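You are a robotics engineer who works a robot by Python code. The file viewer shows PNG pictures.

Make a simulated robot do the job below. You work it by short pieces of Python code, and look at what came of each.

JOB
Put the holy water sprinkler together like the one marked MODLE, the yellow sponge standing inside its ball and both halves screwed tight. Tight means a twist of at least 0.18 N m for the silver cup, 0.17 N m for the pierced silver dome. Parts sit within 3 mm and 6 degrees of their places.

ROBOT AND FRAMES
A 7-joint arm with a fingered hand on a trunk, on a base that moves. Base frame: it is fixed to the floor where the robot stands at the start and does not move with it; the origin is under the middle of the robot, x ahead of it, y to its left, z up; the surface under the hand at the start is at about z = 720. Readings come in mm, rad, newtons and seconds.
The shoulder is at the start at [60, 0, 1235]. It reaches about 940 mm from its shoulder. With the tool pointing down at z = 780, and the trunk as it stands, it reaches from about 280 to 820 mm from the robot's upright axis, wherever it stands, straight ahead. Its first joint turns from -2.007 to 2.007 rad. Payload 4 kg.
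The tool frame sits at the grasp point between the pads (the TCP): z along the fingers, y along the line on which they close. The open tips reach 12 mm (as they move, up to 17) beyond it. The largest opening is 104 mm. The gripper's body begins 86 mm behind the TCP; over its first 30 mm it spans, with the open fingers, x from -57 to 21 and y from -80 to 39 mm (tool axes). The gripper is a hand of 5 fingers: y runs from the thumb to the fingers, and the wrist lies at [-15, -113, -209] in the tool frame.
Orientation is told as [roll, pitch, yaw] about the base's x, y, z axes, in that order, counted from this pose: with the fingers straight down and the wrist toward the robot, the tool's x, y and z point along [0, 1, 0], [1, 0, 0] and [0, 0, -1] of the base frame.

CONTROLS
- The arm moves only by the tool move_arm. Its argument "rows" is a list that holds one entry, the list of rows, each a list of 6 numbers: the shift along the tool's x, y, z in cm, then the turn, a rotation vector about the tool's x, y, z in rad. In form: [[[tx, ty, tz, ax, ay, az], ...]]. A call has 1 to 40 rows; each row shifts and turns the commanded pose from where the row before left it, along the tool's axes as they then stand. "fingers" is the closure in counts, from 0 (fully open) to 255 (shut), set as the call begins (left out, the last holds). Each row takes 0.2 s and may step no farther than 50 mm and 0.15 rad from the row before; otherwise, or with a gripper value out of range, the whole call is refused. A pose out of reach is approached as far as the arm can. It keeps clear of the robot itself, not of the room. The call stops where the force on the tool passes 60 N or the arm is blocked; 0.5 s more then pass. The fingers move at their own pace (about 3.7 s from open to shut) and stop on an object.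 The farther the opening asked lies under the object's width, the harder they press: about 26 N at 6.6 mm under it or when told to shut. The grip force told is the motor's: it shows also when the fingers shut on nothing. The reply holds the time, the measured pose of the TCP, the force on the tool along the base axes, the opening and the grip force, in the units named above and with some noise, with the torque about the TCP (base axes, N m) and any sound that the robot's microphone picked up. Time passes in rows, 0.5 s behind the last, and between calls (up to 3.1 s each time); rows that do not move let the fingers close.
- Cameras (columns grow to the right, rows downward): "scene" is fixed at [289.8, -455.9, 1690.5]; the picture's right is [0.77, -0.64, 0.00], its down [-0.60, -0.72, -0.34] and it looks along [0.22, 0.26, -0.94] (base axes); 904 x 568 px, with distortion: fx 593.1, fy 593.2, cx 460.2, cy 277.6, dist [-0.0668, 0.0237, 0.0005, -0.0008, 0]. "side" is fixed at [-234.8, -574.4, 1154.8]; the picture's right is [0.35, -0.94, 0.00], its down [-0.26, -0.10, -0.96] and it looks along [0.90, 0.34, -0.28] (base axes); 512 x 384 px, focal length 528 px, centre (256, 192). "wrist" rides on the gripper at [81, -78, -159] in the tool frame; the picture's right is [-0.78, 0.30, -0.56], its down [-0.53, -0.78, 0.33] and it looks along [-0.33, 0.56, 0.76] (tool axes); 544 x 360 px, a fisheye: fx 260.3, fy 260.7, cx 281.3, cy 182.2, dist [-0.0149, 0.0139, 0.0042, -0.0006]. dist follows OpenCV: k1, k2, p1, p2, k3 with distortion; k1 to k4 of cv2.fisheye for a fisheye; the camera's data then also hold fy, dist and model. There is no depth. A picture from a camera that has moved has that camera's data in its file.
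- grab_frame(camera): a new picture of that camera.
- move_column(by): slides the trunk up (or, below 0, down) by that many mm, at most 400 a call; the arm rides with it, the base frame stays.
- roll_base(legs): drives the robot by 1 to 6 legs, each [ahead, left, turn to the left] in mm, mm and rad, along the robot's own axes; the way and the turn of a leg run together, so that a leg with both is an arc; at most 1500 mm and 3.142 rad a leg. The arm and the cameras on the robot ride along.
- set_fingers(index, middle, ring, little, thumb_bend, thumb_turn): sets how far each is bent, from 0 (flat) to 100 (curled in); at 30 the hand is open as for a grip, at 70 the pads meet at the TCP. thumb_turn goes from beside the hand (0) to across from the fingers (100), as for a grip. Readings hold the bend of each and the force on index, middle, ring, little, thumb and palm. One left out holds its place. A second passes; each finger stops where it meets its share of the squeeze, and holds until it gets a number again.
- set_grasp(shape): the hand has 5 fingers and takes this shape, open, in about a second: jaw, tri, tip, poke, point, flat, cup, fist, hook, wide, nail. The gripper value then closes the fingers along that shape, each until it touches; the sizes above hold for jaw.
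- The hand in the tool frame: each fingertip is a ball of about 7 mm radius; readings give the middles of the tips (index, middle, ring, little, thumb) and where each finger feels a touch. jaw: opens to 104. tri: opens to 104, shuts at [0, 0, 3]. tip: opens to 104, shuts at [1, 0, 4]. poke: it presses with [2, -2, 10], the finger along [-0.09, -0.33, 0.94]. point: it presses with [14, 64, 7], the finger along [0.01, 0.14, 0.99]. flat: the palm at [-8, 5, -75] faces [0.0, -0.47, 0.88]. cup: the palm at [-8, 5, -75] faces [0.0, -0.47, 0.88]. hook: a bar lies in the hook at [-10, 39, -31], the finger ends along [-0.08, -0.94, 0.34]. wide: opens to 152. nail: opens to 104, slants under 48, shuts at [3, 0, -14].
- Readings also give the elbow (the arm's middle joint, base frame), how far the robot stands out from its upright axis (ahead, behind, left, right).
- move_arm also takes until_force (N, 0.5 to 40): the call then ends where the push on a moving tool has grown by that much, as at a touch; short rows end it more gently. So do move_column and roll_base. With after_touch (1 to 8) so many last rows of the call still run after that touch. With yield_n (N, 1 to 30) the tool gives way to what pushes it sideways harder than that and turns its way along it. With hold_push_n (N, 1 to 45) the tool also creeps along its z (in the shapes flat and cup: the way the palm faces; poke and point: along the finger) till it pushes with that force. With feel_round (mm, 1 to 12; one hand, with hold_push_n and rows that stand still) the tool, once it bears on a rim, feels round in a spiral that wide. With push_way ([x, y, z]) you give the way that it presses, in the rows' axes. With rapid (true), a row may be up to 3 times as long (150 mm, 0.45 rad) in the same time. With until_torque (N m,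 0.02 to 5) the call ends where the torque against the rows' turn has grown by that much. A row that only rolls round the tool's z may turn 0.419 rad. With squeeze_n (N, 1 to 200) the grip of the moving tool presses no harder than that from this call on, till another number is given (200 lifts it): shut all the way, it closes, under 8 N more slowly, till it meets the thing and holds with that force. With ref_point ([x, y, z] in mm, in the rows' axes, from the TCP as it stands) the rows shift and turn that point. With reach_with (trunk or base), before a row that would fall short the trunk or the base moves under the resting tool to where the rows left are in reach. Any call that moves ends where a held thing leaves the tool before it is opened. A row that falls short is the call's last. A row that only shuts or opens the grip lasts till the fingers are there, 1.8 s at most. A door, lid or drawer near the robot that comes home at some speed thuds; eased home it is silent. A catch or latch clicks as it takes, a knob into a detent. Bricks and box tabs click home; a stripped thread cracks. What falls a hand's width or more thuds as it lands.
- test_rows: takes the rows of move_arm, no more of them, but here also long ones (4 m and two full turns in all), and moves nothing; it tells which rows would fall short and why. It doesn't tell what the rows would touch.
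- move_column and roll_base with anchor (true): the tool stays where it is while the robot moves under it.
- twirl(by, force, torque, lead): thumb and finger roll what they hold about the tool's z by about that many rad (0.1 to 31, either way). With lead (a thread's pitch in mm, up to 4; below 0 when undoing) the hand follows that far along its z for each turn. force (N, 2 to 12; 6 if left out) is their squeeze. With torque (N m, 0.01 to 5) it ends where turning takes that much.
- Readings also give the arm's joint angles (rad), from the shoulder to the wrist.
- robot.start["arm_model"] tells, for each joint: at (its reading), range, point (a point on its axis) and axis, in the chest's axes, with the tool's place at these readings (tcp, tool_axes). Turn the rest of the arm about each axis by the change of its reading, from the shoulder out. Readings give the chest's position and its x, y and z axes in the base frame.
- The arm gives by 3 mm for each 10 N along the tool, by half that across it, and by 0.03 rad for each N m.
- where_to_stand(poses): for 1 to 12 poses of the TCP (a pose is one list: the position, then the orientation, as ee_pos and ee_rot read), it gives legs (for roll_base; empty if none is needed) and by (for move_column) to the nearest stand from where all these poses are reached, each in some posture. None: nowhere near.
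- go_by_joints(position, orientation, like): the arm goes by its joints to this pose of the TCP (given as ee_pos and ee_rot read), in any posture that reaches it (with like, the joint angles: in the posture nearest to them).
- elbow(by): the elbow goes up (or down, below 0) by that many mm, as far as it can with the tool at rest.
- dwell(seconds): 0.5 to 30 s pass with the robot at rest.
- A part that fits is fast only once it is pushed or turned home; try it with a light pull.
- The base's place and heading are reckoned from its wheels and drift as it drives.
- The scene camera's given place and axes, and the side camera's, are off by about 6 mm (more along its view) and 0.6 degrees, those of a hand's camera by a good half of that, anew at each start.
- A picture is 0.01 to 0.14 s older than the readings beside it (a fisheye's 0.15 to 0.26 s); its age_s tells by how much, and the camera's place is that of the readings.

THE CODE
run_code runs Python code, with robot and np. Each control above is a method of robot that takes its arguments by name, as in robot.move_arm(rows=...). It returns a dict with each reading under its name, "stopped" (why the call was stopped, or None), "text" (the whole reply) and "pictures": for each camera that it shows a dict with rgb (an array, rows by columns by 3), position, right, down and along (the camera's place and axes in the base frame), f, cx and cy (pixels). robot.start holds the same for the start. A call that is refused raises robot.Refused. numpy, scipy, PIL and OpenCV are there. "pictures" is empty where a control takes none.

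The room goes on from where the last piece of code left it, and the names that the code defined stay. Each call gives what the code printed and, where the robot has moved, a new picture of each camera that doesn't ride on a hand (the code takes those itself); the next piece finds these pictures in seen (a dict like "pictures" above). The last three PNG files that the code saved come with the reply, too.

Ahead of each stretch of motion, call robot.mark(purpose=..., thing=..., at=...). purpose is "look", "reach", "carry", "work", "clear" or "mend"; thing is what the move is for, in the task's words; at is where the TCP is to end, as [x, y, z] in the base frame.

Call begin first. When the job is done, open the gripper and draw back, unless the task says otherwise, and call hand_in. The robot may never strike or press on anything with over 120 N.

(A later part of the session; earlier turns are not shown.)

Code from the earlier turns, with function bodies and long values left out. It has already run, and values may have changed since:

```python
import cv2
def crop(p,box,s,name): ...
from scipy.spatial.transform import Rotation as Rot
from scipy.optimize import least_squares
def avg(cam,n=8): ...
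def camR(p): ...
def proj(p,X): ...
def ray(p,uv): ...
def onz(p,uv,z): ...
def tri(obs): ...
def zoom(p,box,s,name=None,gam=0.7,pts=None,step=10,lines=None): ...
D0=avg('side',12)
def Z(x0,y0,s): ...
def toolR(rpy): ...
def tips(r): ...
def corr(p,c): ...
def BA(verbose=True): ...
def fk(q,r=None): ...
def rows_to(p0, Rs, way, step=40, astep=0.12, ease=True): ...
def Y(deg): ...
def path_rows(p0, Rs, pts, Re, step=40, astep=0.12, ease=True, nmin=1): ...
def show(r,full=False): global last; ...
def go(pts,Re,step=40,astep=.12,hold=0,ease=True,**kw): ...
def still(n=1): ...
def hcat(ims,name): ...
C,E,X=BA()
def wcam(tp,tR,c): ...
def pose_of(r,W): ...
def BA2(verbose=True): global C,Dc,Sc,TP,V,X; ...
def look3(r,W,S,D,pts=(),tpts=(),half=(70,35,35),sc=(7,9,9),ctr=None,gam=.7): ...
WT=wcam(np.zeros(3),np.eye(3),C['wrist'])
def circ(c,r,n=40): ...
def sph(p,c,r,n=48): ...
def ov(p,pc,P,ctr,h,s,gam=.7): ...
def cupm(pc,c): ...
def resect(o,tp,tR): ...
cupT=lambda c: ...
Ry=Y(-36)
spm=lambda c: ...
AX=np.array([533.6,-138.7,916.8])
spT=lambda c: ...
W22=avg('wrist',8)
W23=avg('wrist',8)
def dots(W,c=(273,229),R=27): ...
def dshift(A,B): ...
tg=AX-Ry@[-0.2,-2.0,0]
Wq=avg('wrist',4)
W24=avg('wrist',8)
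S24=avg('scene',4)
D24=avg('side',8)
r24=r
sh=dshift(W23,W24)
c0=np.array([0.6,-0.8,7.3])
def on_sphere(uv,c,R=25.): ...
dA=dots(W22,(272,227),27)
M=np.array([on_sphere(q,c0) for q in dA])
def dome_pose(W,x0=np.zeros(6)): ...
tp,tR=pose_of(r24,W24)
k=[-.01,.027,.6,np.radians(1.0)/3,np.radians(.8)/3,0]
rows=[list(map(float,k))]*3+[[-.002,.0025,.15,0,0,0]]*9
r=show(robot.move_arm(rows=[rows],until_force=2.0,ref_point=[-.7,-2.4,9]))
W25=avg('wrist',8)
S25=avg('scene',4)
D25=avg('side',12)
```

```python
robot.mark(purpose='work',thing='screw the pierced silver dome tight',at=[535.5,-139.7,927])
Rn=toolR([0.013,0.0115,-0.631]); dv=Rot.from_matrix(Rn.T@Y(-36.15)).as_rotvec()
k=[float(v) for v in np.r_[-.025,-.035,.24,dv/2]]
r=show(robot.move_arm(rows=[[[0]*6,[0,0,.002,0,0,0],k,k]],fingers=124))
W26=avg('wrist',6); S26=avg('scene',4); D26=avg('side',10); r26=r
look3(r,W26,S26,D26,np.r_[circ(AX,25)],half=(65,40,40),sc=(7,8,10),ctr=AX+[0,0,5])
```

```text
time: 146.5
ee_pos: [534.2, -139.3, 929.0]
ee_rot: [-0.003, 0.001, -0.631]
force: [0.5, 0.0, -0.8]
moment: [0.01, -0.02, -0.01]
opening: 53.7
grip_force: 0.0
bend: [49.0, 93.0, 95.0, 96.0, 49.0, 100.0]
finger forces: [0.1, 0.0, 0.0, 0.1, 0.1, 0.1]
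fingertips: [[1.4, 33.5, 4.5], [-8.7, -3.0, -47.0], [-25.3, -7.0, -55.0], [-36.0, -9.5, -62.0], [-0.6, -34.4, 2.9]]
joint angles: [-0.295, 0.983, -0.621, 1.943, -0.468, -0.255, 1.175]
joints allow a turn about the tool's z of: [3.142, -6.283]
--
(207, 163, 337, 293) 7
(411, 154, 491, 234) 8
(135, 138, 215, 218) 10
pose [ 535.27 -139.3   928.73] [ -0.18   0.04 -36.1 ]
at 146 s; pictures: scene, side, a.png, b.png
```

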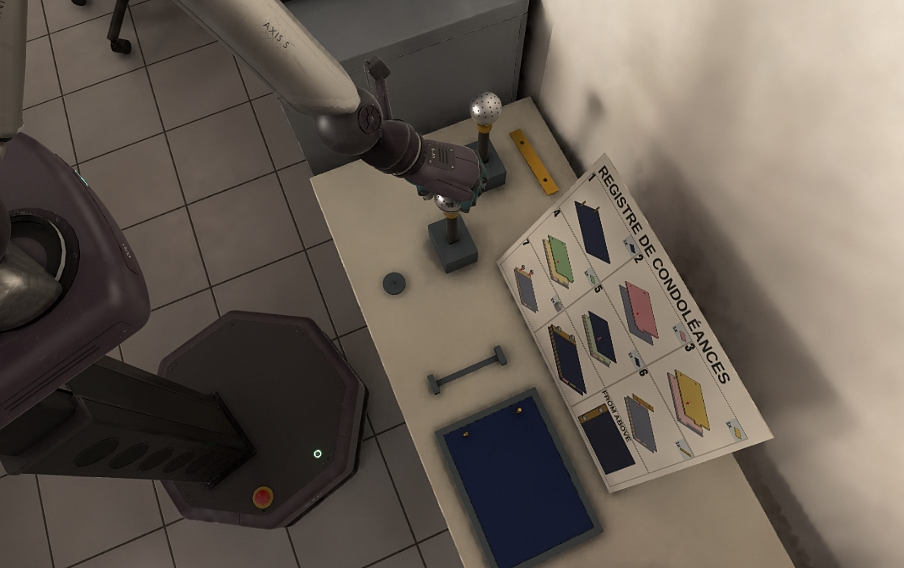

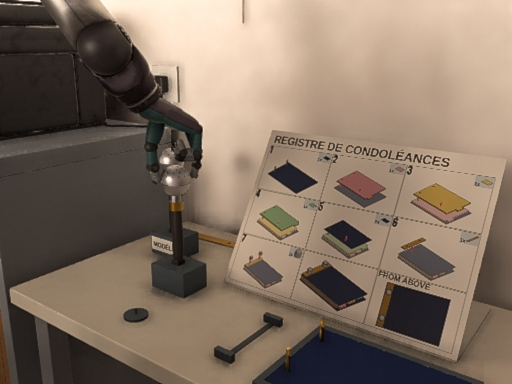

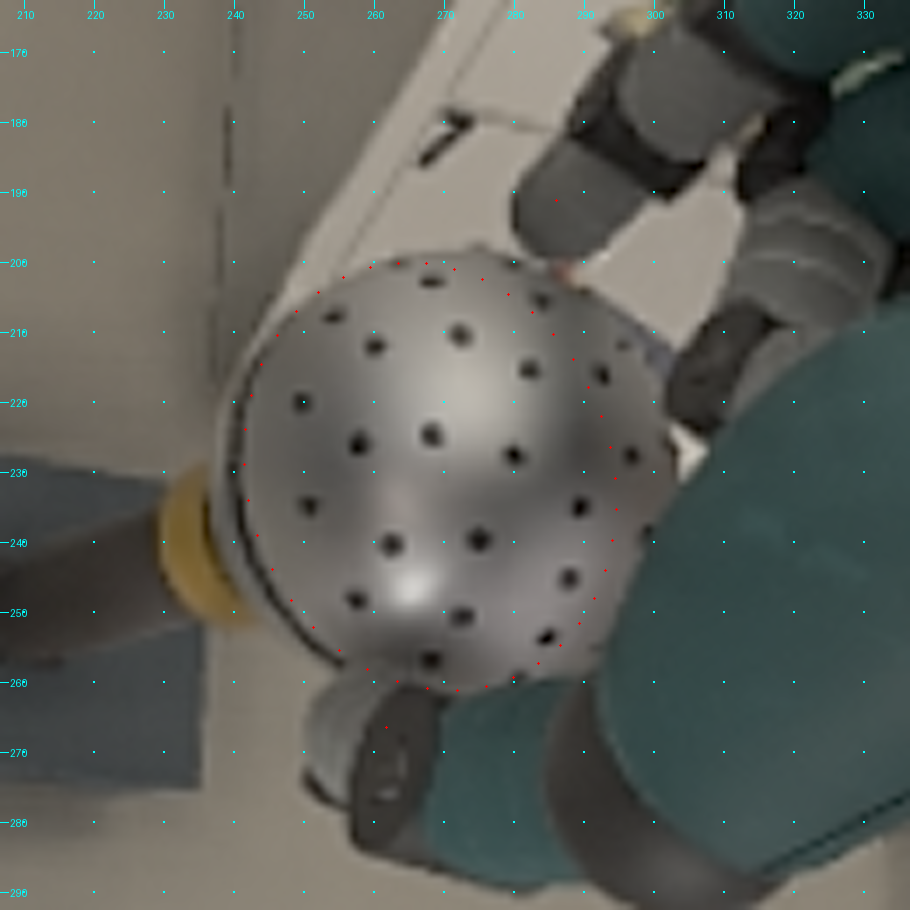

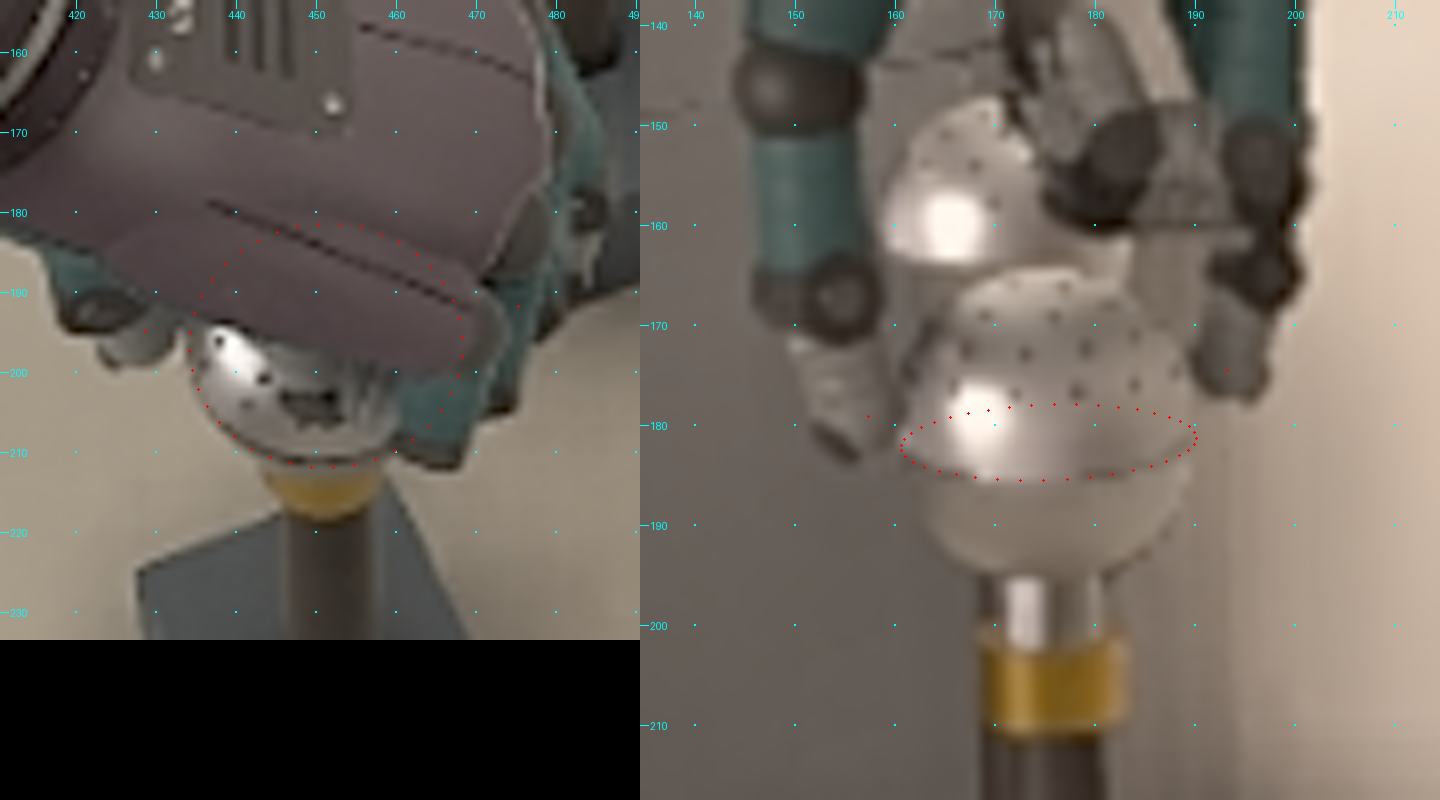

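```python
r=show(robot.twirl(by=8.0,force=8,torque=0.25,lead=1.0),True)
W27=avg('wrist',6); S27=avg('scene',4); D27=avg('side',10); r27=r
look3(r,W27,S27,D27,np.r_[circ(AX,25)],half=(65,40,40),sc=(7,8,10),ctr=AX+[0,0,5])
hcat([zoom(D26,(150,155,200,212),12),zoom(D27,(150,155,200,212),12)],'c.png')
```

```text
time: 177.0
ee_pos: [537.0, -139.8, 927.5]
ee_rot: [-0.005, 0.001, -0.631]
force: [0.0, -0.6, 0.3]
mean force: [-0.05, 0.16, -0.07]
moment: [0.0, 0.02, 0.02]
opening: 50.0
grip_force: 0.0
shape: tip
bend: [52.0, 96.0, 97.0, 98.0, 54.0, 100.0]
finger forces: [0.0, 0.1, 0.0, 0.0, 0.1, 0.1]
fingertips: [[9.3, 30.5, 3.7], [-7.2, -2.9, -52.1], [-25.1, -6.2, -59.5], [-36.8, -6.7, -64.6], [-8.6, -33.3, 2.8]]
joint angles: [-0.297, 0.988, -0.623, 1.941, -0.464, -0.257, 1.175]
elbow: [336.0, 85.7, 1427.9]
trunk travel left (down, up): [-817.0, 173.0]
robot x, y, heading: [-1.5, -2.5, 0.002]
stands out: [590.0, 276.0, 276.0, 276.0]
chest position: [2.8, 1.5, 1235.8]
chest axes: [[1.0, 0.0, -0.0017], [0.0, 1.0, -0.0006], [0.0017, 0.0006, 1.0]]
fingers rolled: 8.029
strokes: 14
(208, 164, 338, 294) 7
(411, 154, 491, 234) 8
(135, 138, 215, 218) 10
pose [ 536.22 -139.36  927.85] [ -0.23   0.08 -36.12]
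at 177 s; pictures: scene, side, a.png, b.png, c.png
```

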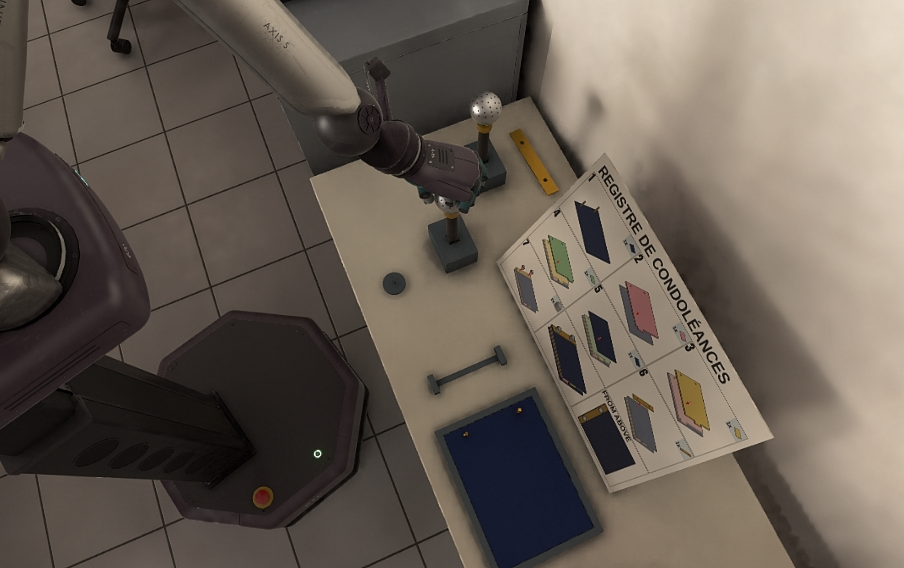

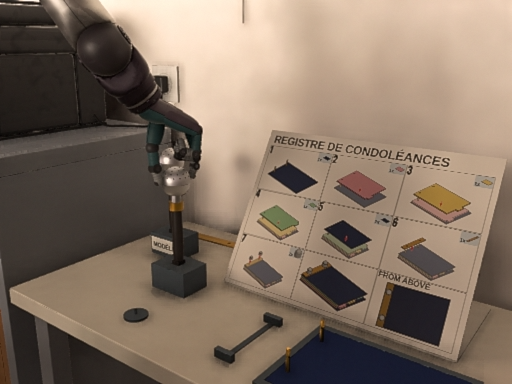

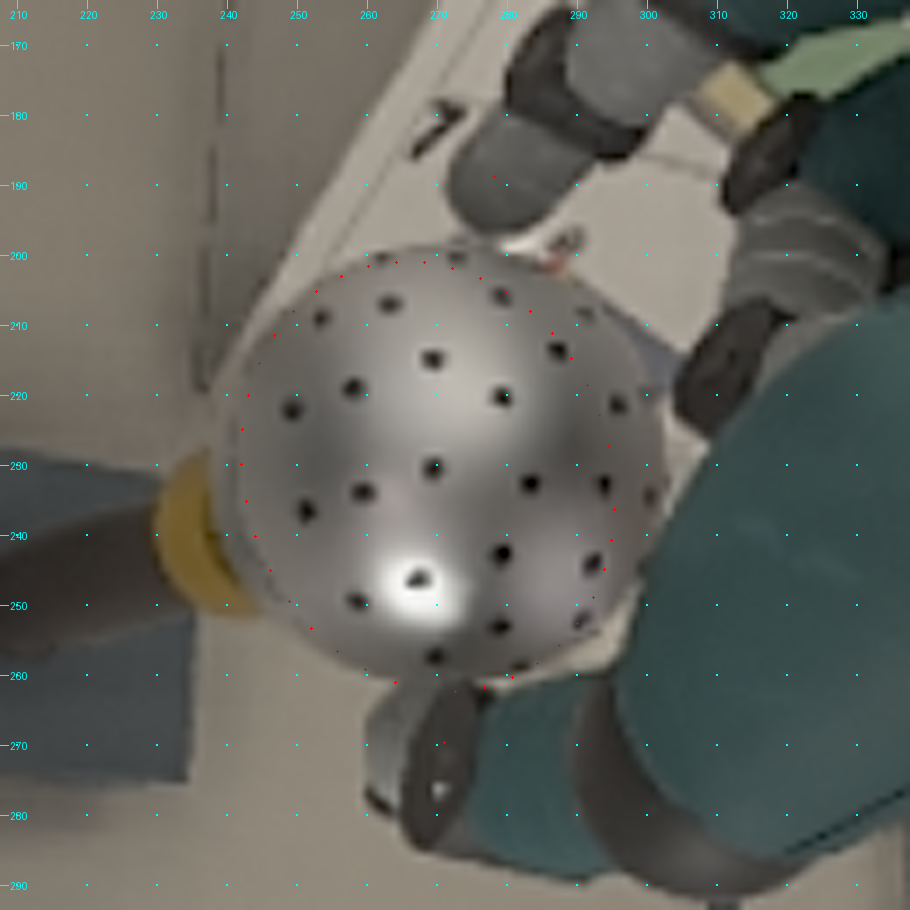

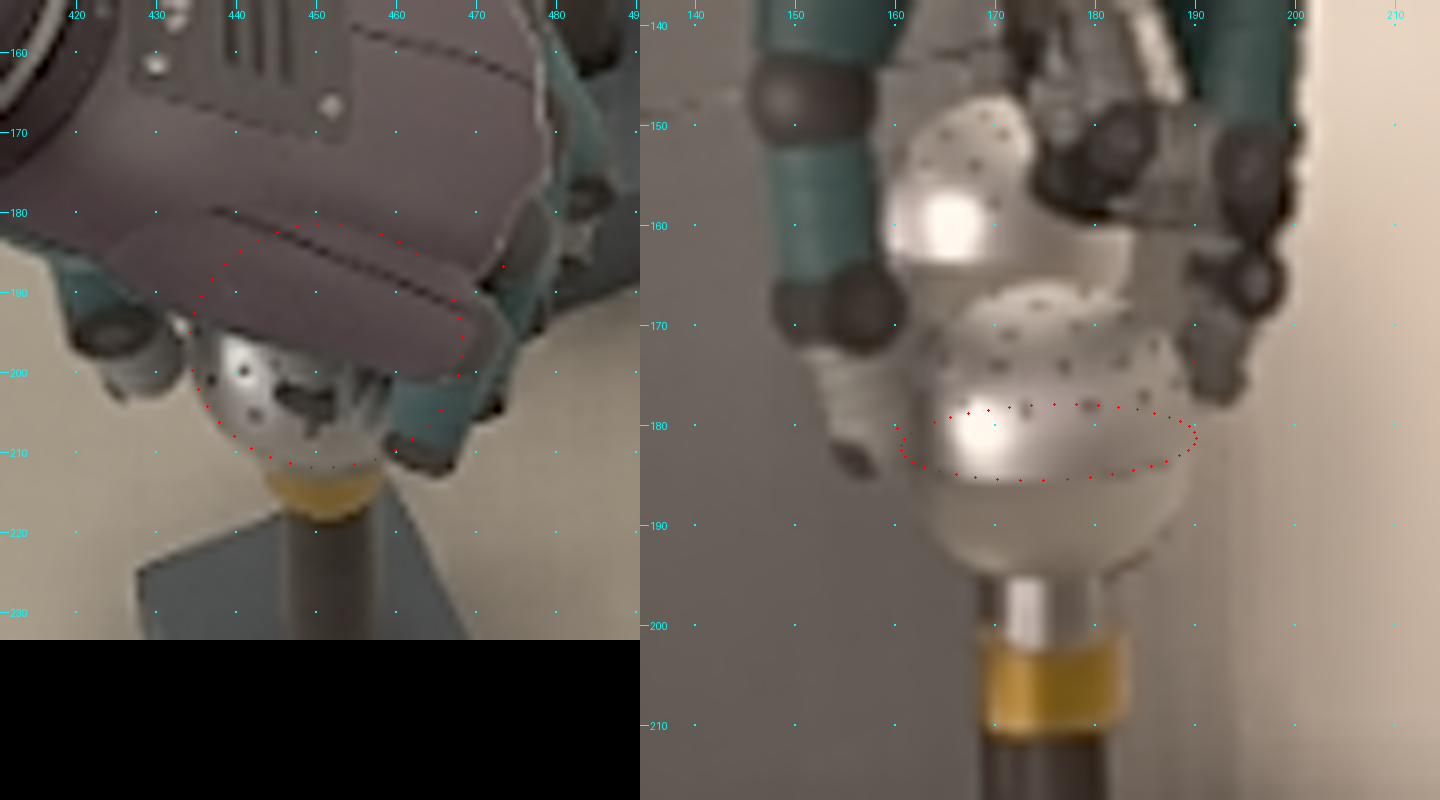

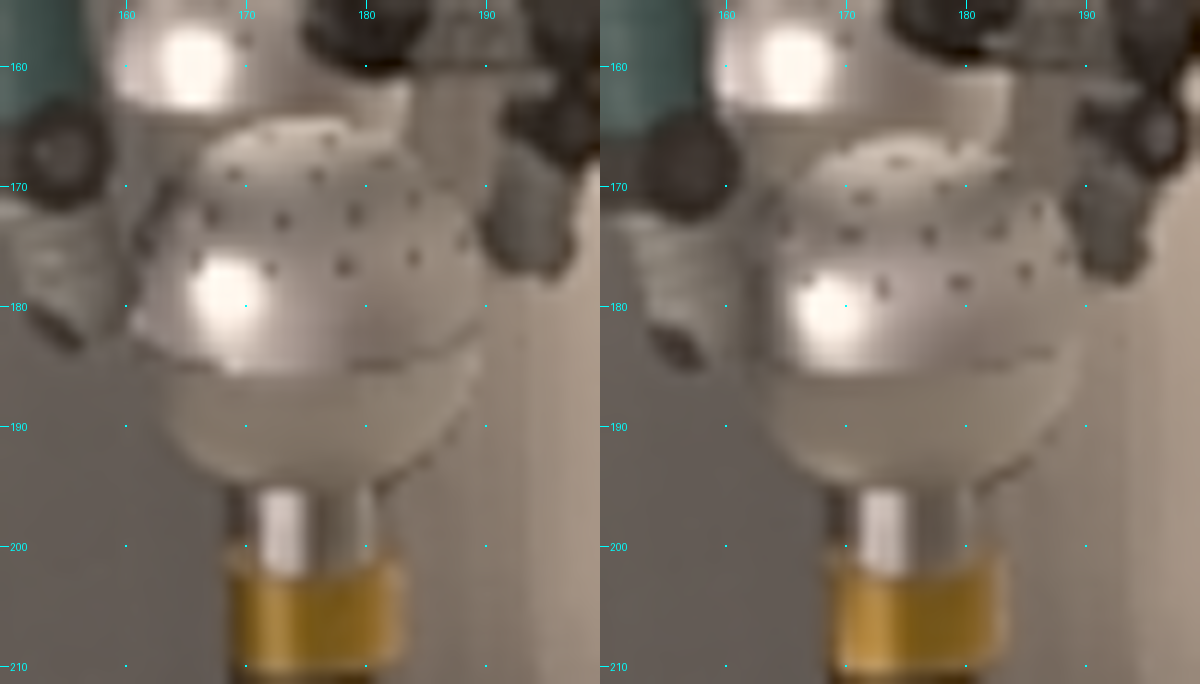

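```python
r=show(robot.twirl(by=8.0,force=10,torque=0.25,lead=0.5),True)
W28=avg('wrist',6); S28=avg('scene',4); D28=avg('side',10); r28=r
look3(r,W28,S28,D28,np.r_[circ(AX,25)],half=(65,40,40),sc=(7,8,10),ctr=AX+[0,0,5])
hcat([zoom(D27,(150,155,200,212),12),zoom(D28,(150,155,200,212),12)],'c.png')
```

```text
time: 223.3
ee_pos: [534.7, -140.5, 943.8]
ee_rot: [-0.004, -0.007, -1.805]
force: [-0.3, -0.2, 0.0]
mean force: [0.25, -0.04, 1.64]
moment: [0.01, 0.03, -0.01]
opening: 56.0
grip_force: 0.0
shape: tip
bend: [48.0, 93.0, 95.0, 96.0, 49.0, 100.0]
finger forces: [0.0, 0.1, 0.0, 0.0, 0.1, 0.1]
fingertips: [[-0.5, 34.2, 3.8], [-7.3, -3.9, -48.7], [-24.8, -7.4, -55.7], [-36.5, -8.1, -61.3], [0.0, -36.2, 3.5]]
joint angles: [-0.548, 1.218, -0.908, 1.574, 0.3, 0.784, 1.6]
elbow: [338.8, 172.3, 1356.4]
trunk travel left (down, up): [-816.0, 174.0]
robot x, y, heading: [-1.5, -2.5, 0.002]
stands out: [600.0, 276.0, 276.0, 276.0]
chest position: [3.0, 1.9, 1235.4]
chest axes: [[1.0, 0.0, -0.0019], [0.0, 1.0, -0.001], [0.0019, 0.001, 1.0]]
fingers rolled: 7.994
strokes: 15
(199, 167, 329, 297) 7
(411, 154, 491, 234) 8
(135, 138, 215, 218) 10
pose [ 535.02 -140.31  944.15] [  -0.31   -0.4  -103.4 ]
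at 223 s; pictures: scene, side, a.png, b.png, c.png
```

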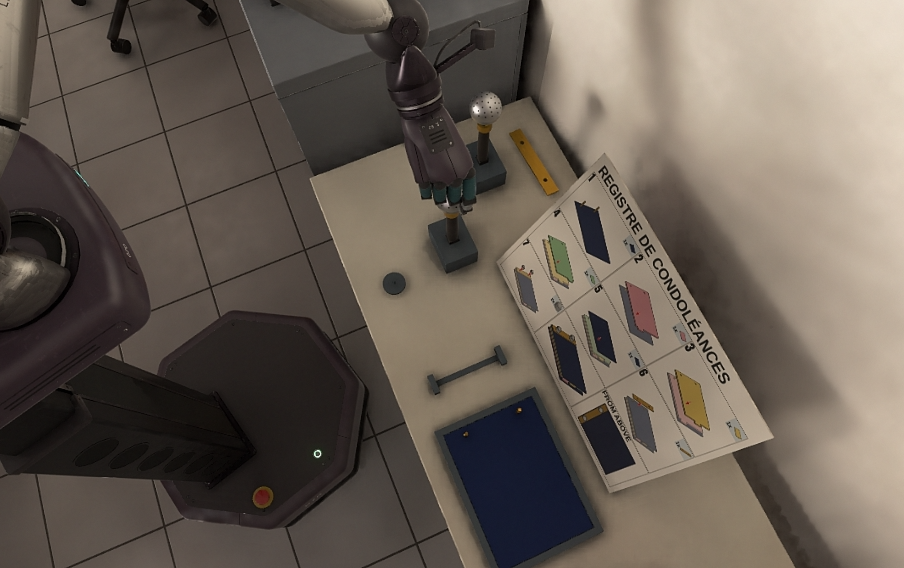

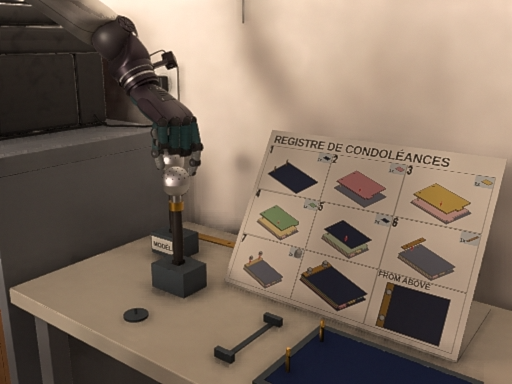

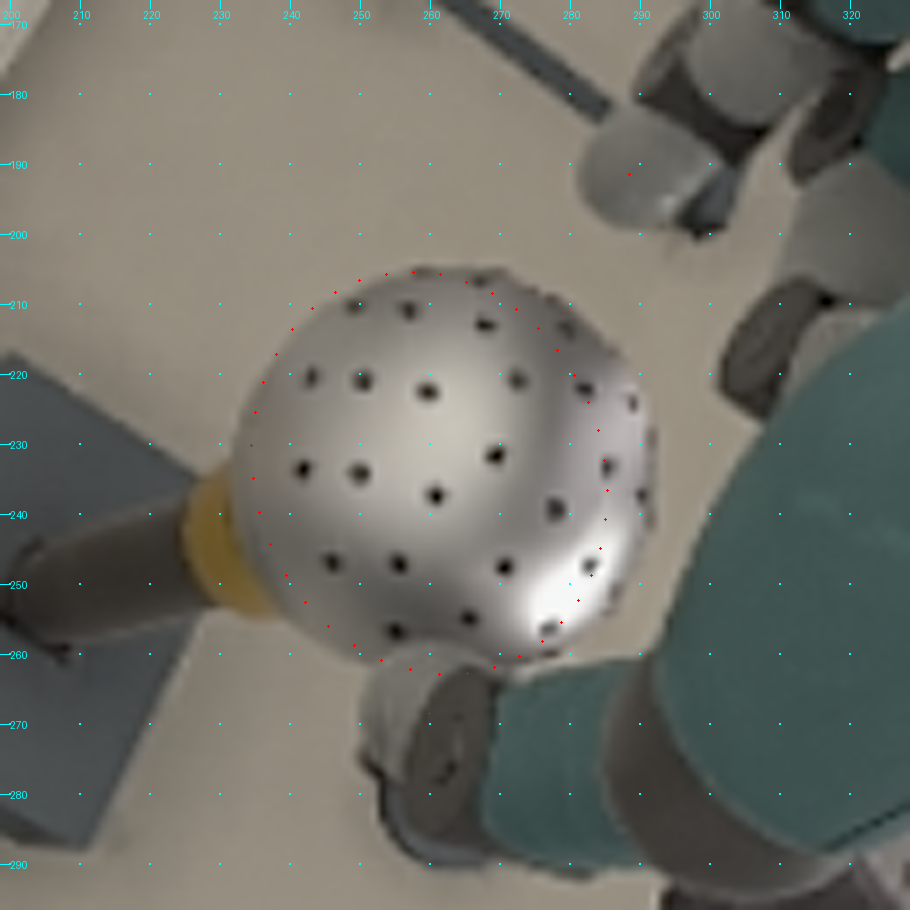

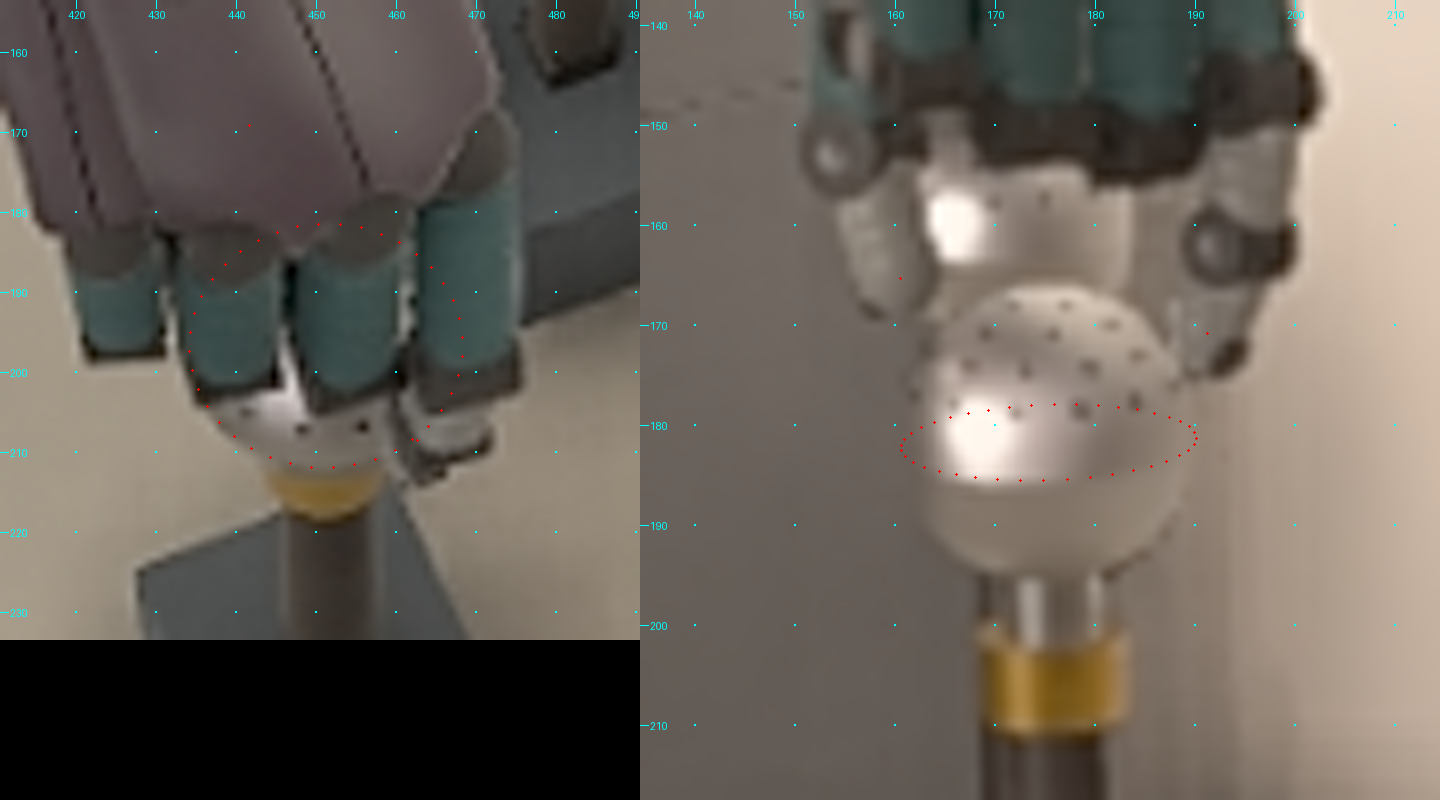

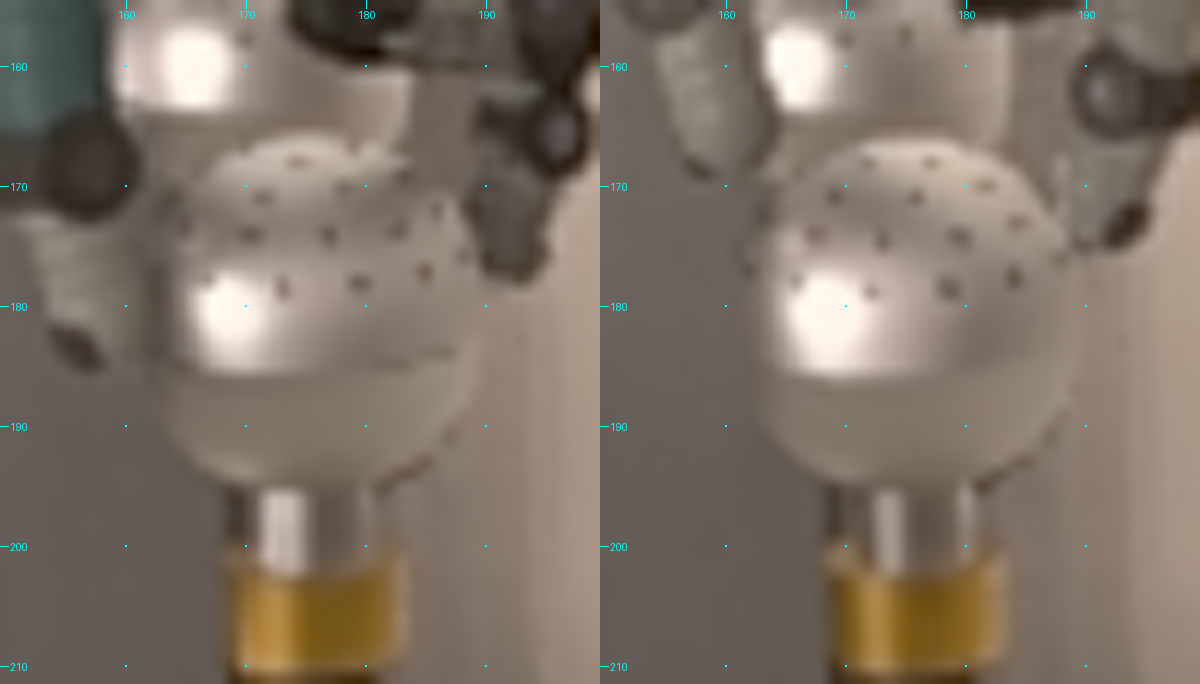

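```python
robot.mark(purpose='mend',thing='grip the pierced silver dome low again',at=[534.8,-140.2,928])
last=dict(r); last['ee_pos']=[535.0,-140.3,944.1]; last['ee_rot']=[-0.005,-0.007,-1.805]
r=go([(534.8,-140.2,928)],Y(-62),step=5,astep=.14,fingers=108,hold=2,until_force=5)
W29=avg('wrist',6); S29=avg('scene',4); D29=avg('side',10); r29=r
BC=np.array([533.6,-138.7,919.2])
look3(r,W29,S29,D29,np.r_[circ(AX,25)],half=(65,40,40),sc=(7,8,10),ctr=AX+[0,0,5])
cam=wcam(*pose_of(r,W29),C['wrist']); ov(W29,cam,sph(cam,BC,25),BC,50,9).save('c.png')
```

```text
time: 225.6
ee_pos: [535.3, -140.8, 928.3]
ee_rot: [0.001, 0.004, -1.083]
force: [-0.5, -0.8, 0.8]
mean force: [-0.06, 0.11, 0.18]
moment: [0.0, -0.01, 0.0]
opening: 57.7
grip_force: 0.1
bend: [47.0, 93.0, 95.0, 96.0, 49.0, 100.0]
finger forces: [0.1, 0.0, 0.1, 0.1, 0.0, 0.1]
fingertips: [[0.1, 37.0, 3.0], [-7.3, -3.9, -48.7], [-25.2, -6.9, -55.5], [-36.5, -8.1, -61.3], [-0.4, -38.4, 2.7]]
joint angles: [-0.443, 1.058, -0.71, 1.848, 0.108, 0.101, 1.107]
joints allow a turn about the tool's z of: [2.618, -6.283]
--
(208, 165, 338, 295) 7
(411, 154, 491, 234) 8
(135, 138, 215, 218) 10
pose [ 535.64 -140.55  928.17] [  0.06   0.25 -62.1 ]
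at 226 s; pictures: scene, side, a.png, b.png, c.png
```

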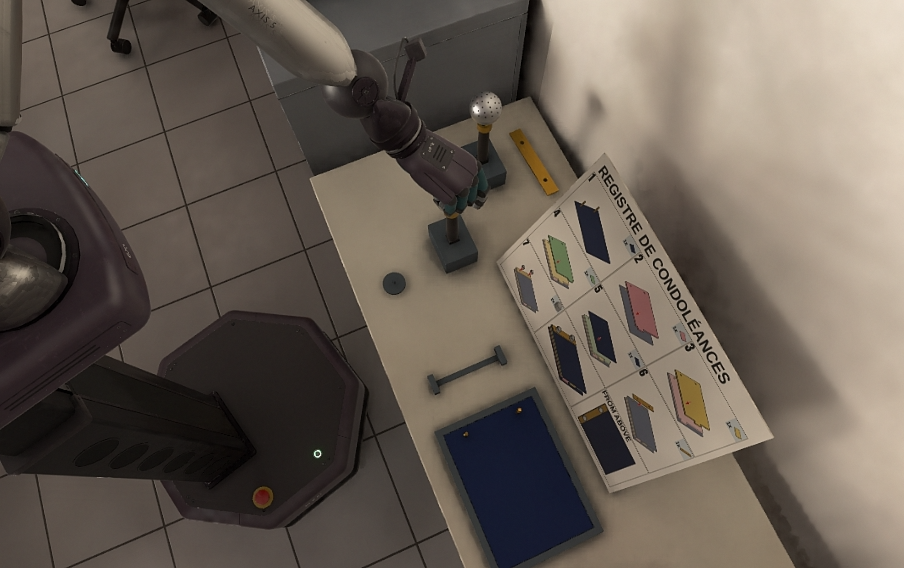

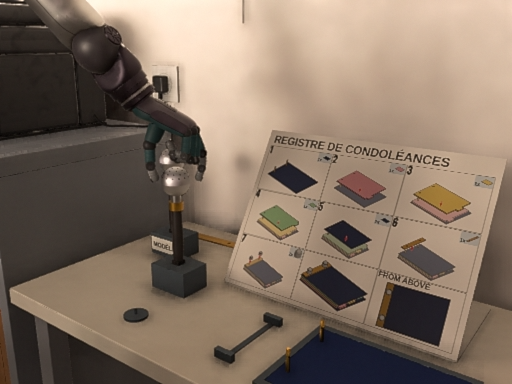

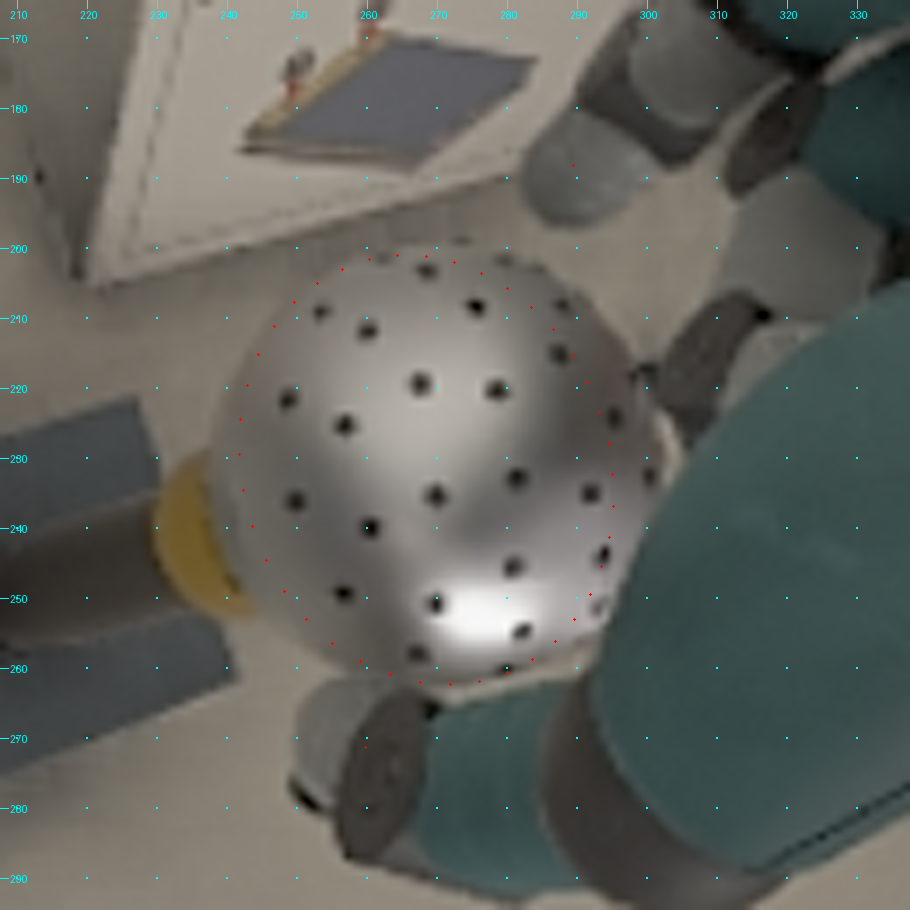

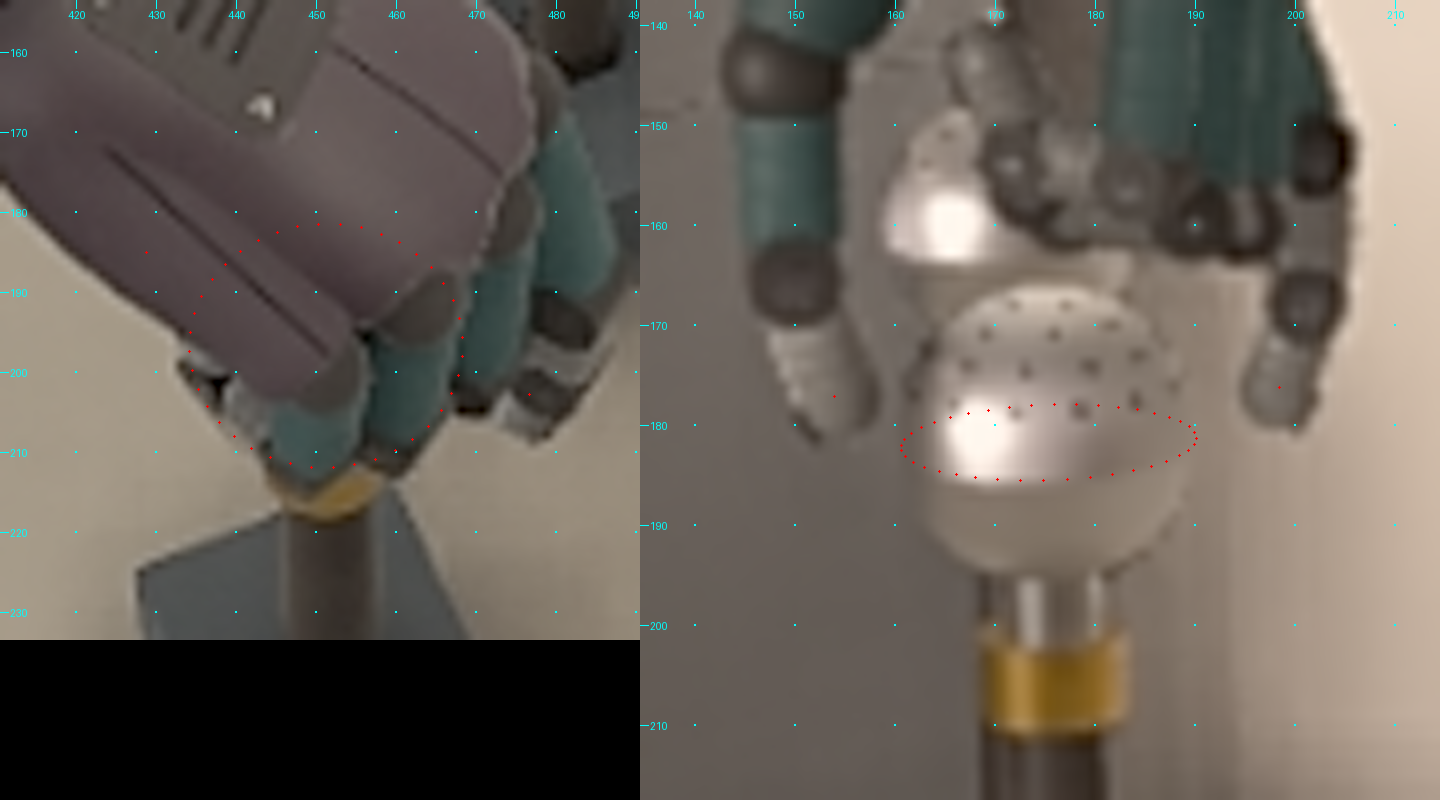

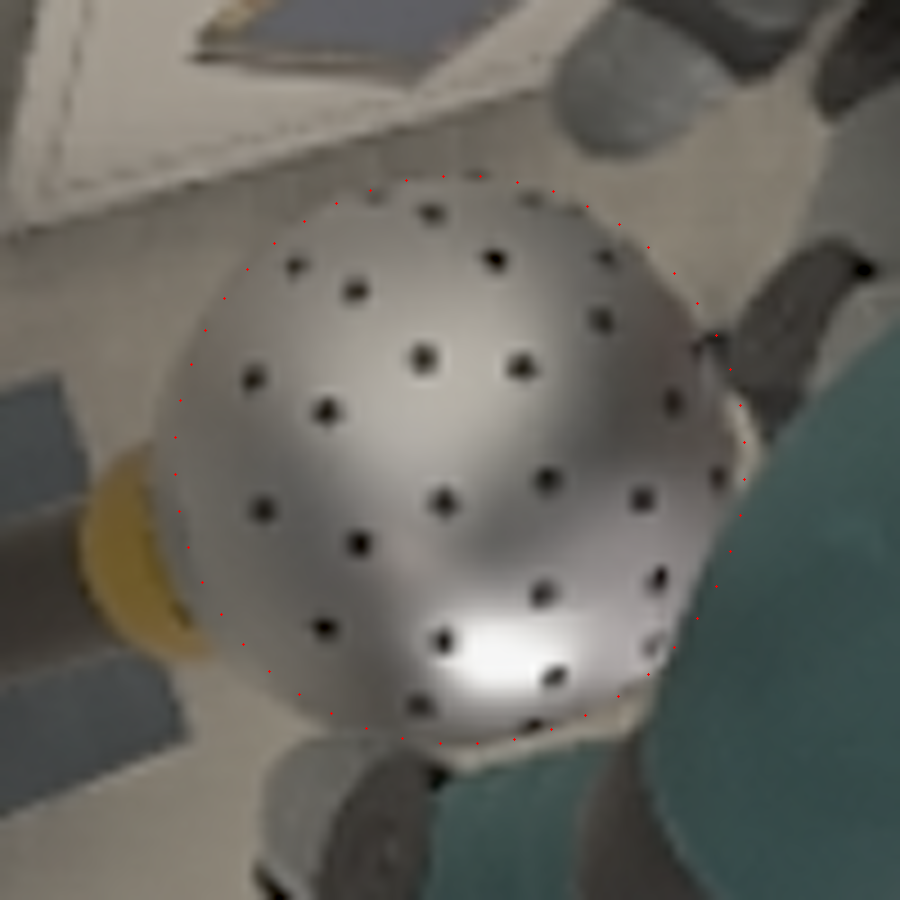

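```python
robot.mark(purpose='work',thing='screw the pierced silver dome tight',at=[535,-140.3,926])
r=show(robot.move_arm(rows=[[[-.03,0,.24,0,0,0]]+[[0]*6]*7],fingers=255,squeeze_n=18))
W30=avg('wrist',6); S30=avg('scene',4); D30=avg('side',10); r30=r
look3(r,W30,S30,D30,np.r_[circ(AX,25)],half=(65,40,40),sc=(7,8,10),ctr=AX+[0,0,5])
print(robot.test_rows(rows=[[[0,0,0,0,0,.1]]*8])['text'])
```

```text
time: 227.6
ee_pos: [535.8, -140.8, 924.6]
ee_rot: [0.0, 0.003, -1.083]
force: [-0.5, 0.2, -0.1]
mean force: [-0.13, 0.24, 0.23]
moment: [0.04, 0.01, 0.0]
opening: 38.9
grip_force: 18.2
bend: [56.0, 99.0, 100.0, 100.0, 55.0, 100.0]
finger forces: [17.6, 0.0, 0.0, 0.0, 17.6, 0.1]
fingertips: [[-0.8, 23.5, 4.2], [-7.5, -3.7, -56.4], [-25.0, -6.8, -63.6], [-36.5, -8.3, -69.0], [0.1, -32.4, 3.2]]
touch: [[-1.1, 20.9, 3.4], -, -, -, [0.1, -27.3, 3.0]]
joint angles: [-0.442, 1.065, -0.707, 1.845, 0.108, 0.098, 1.107]
joints allow a turn about the tool's z of: [2.618, -6.283]
--
(210, 164, 340, 294) 7
(411, 154, 491, 234) 8
(135, 138, 215, 218) 10
pose [ 535.81 -140.96  925.05] [  0.01   0.19 -62.04]
every row is in reach
fingertips at the last pose, as now bent (base frame): [[527.0, -163.0, 922.0], [529.0, -134.0, 982.0], [513.0, -126.0, 989.0], [503.0, -122.0, 995.0], [545.0, -110.0, 923.0]]
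at 228 s; pictures: scene, side, a.png, b.png
```

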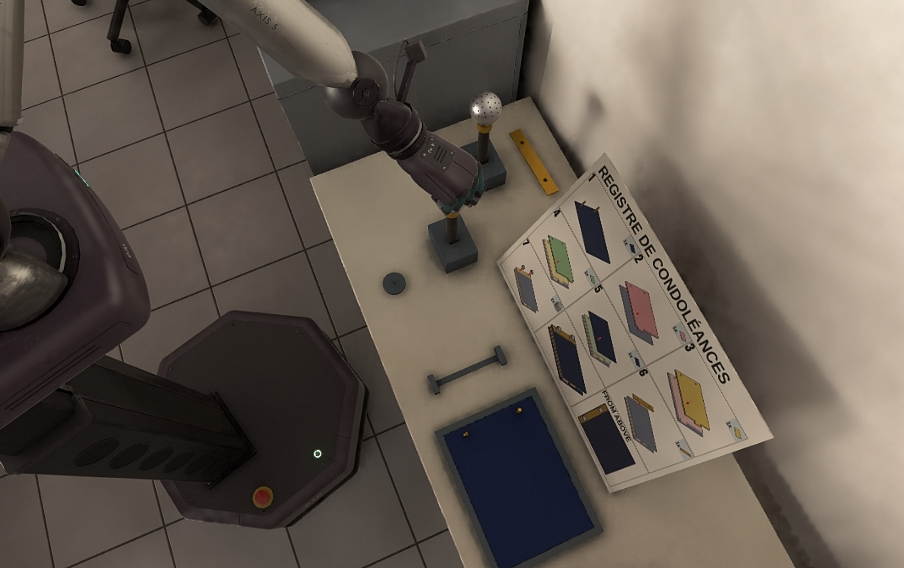

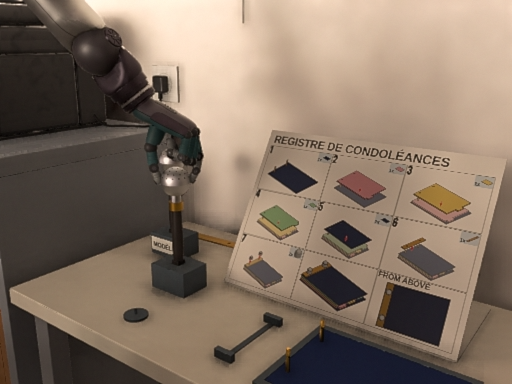

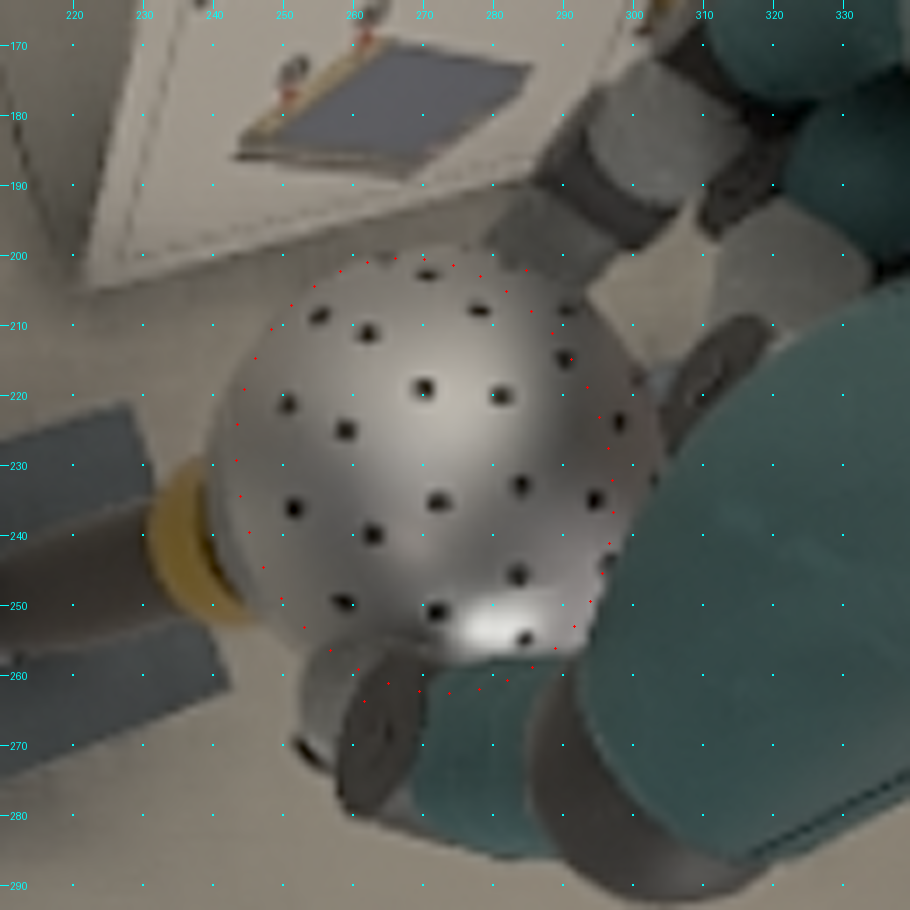

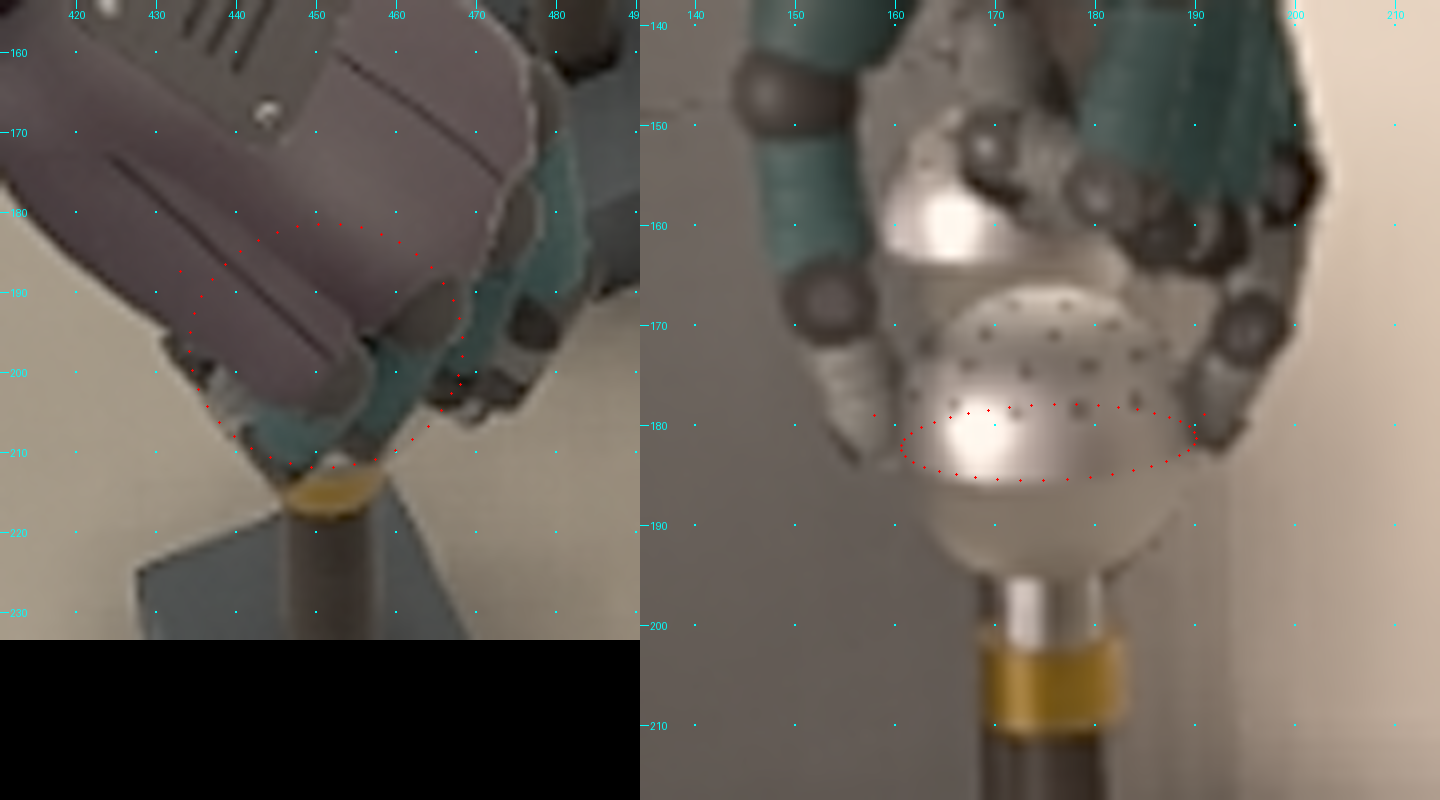

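```python
r=show(robot.move_arm(rows=[[[0,0,0,0,0,.025]]*32],until_torque=0.26,ref_point=[0,-2.7,0]),True)
W31=avg('wrist',6); S31=avg('scene',4); D31=avg('side',10); r31=r
look3(r,W31,S31,D31,np.r_[circ(AX,25)],half=(65,40,40),sc=(7,8,10),ctr=AX+[0,0,5])
hcat([zoom(D30,(150,155,200,212),12),zoom(D31,(150,155,200,212),12)],'c.png')
```

```text
time: 230.2
ee_pos: [535.5, -141.1, 924.8]
ee_rot: [-0.004, 0.0, -1.239]
force: [0.4, 0.6, -0.2]
moment: [0.0, -0.01, 0.33]
opening: 38.9
grip_force: 17.9
shape: tip
bend: [56.0, 100.0, 100.0, 100.0, 58.0, 100.0]
finger forces: [18.2, 0.1, 0.1, 0.0, 18.1, 0.0]
fingertips: [[1.7, 24.4, 4.2], [-7.9, -1.7, -58.9], [-25.0, -5.1, -65.6], [-37.6, -6.4, -70.9], [-3.1, -32.0, 2.9]]
touch: [[-0.1, 20.7, 4.1], -, -, -, [-0.8, -27.4, 3.0]]
joint angles: [-0.501, 1.117, -0.771, 1.794, 0.183, 0.239, 1.213]
elbow: [334.9, 150.1, 1388.2]
joints allow a turn about the tool's z of: [2.443, -6.283]
trunk travel left (down, up): [-816.0, 174.0]
robot x, y, heading: [-1.5, -2.5, 0.002]
stands out: [571.0, 276.0, 276.0, 276.0]
chest position: [3.0, 1.8, 1235.4]
chest axes: [[1.0, 0.0, -0.0019], [0.0, 1.0, -0.0009], [0.0019, 0.0009, 1.0]]
stopped in row 8: the torque grew by the amount asked; the commanded pose is now the measured one
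(211, 165, 341, 295) 7
(411, 154, 491, 234) 8
(135, 138, 215, 218) 10
pose [ 536.36 -140.9   924.82] [ -0.17   0.04 -71.03]
at 230 s; pictures: scene, side, a.png, b.png, c.png
```

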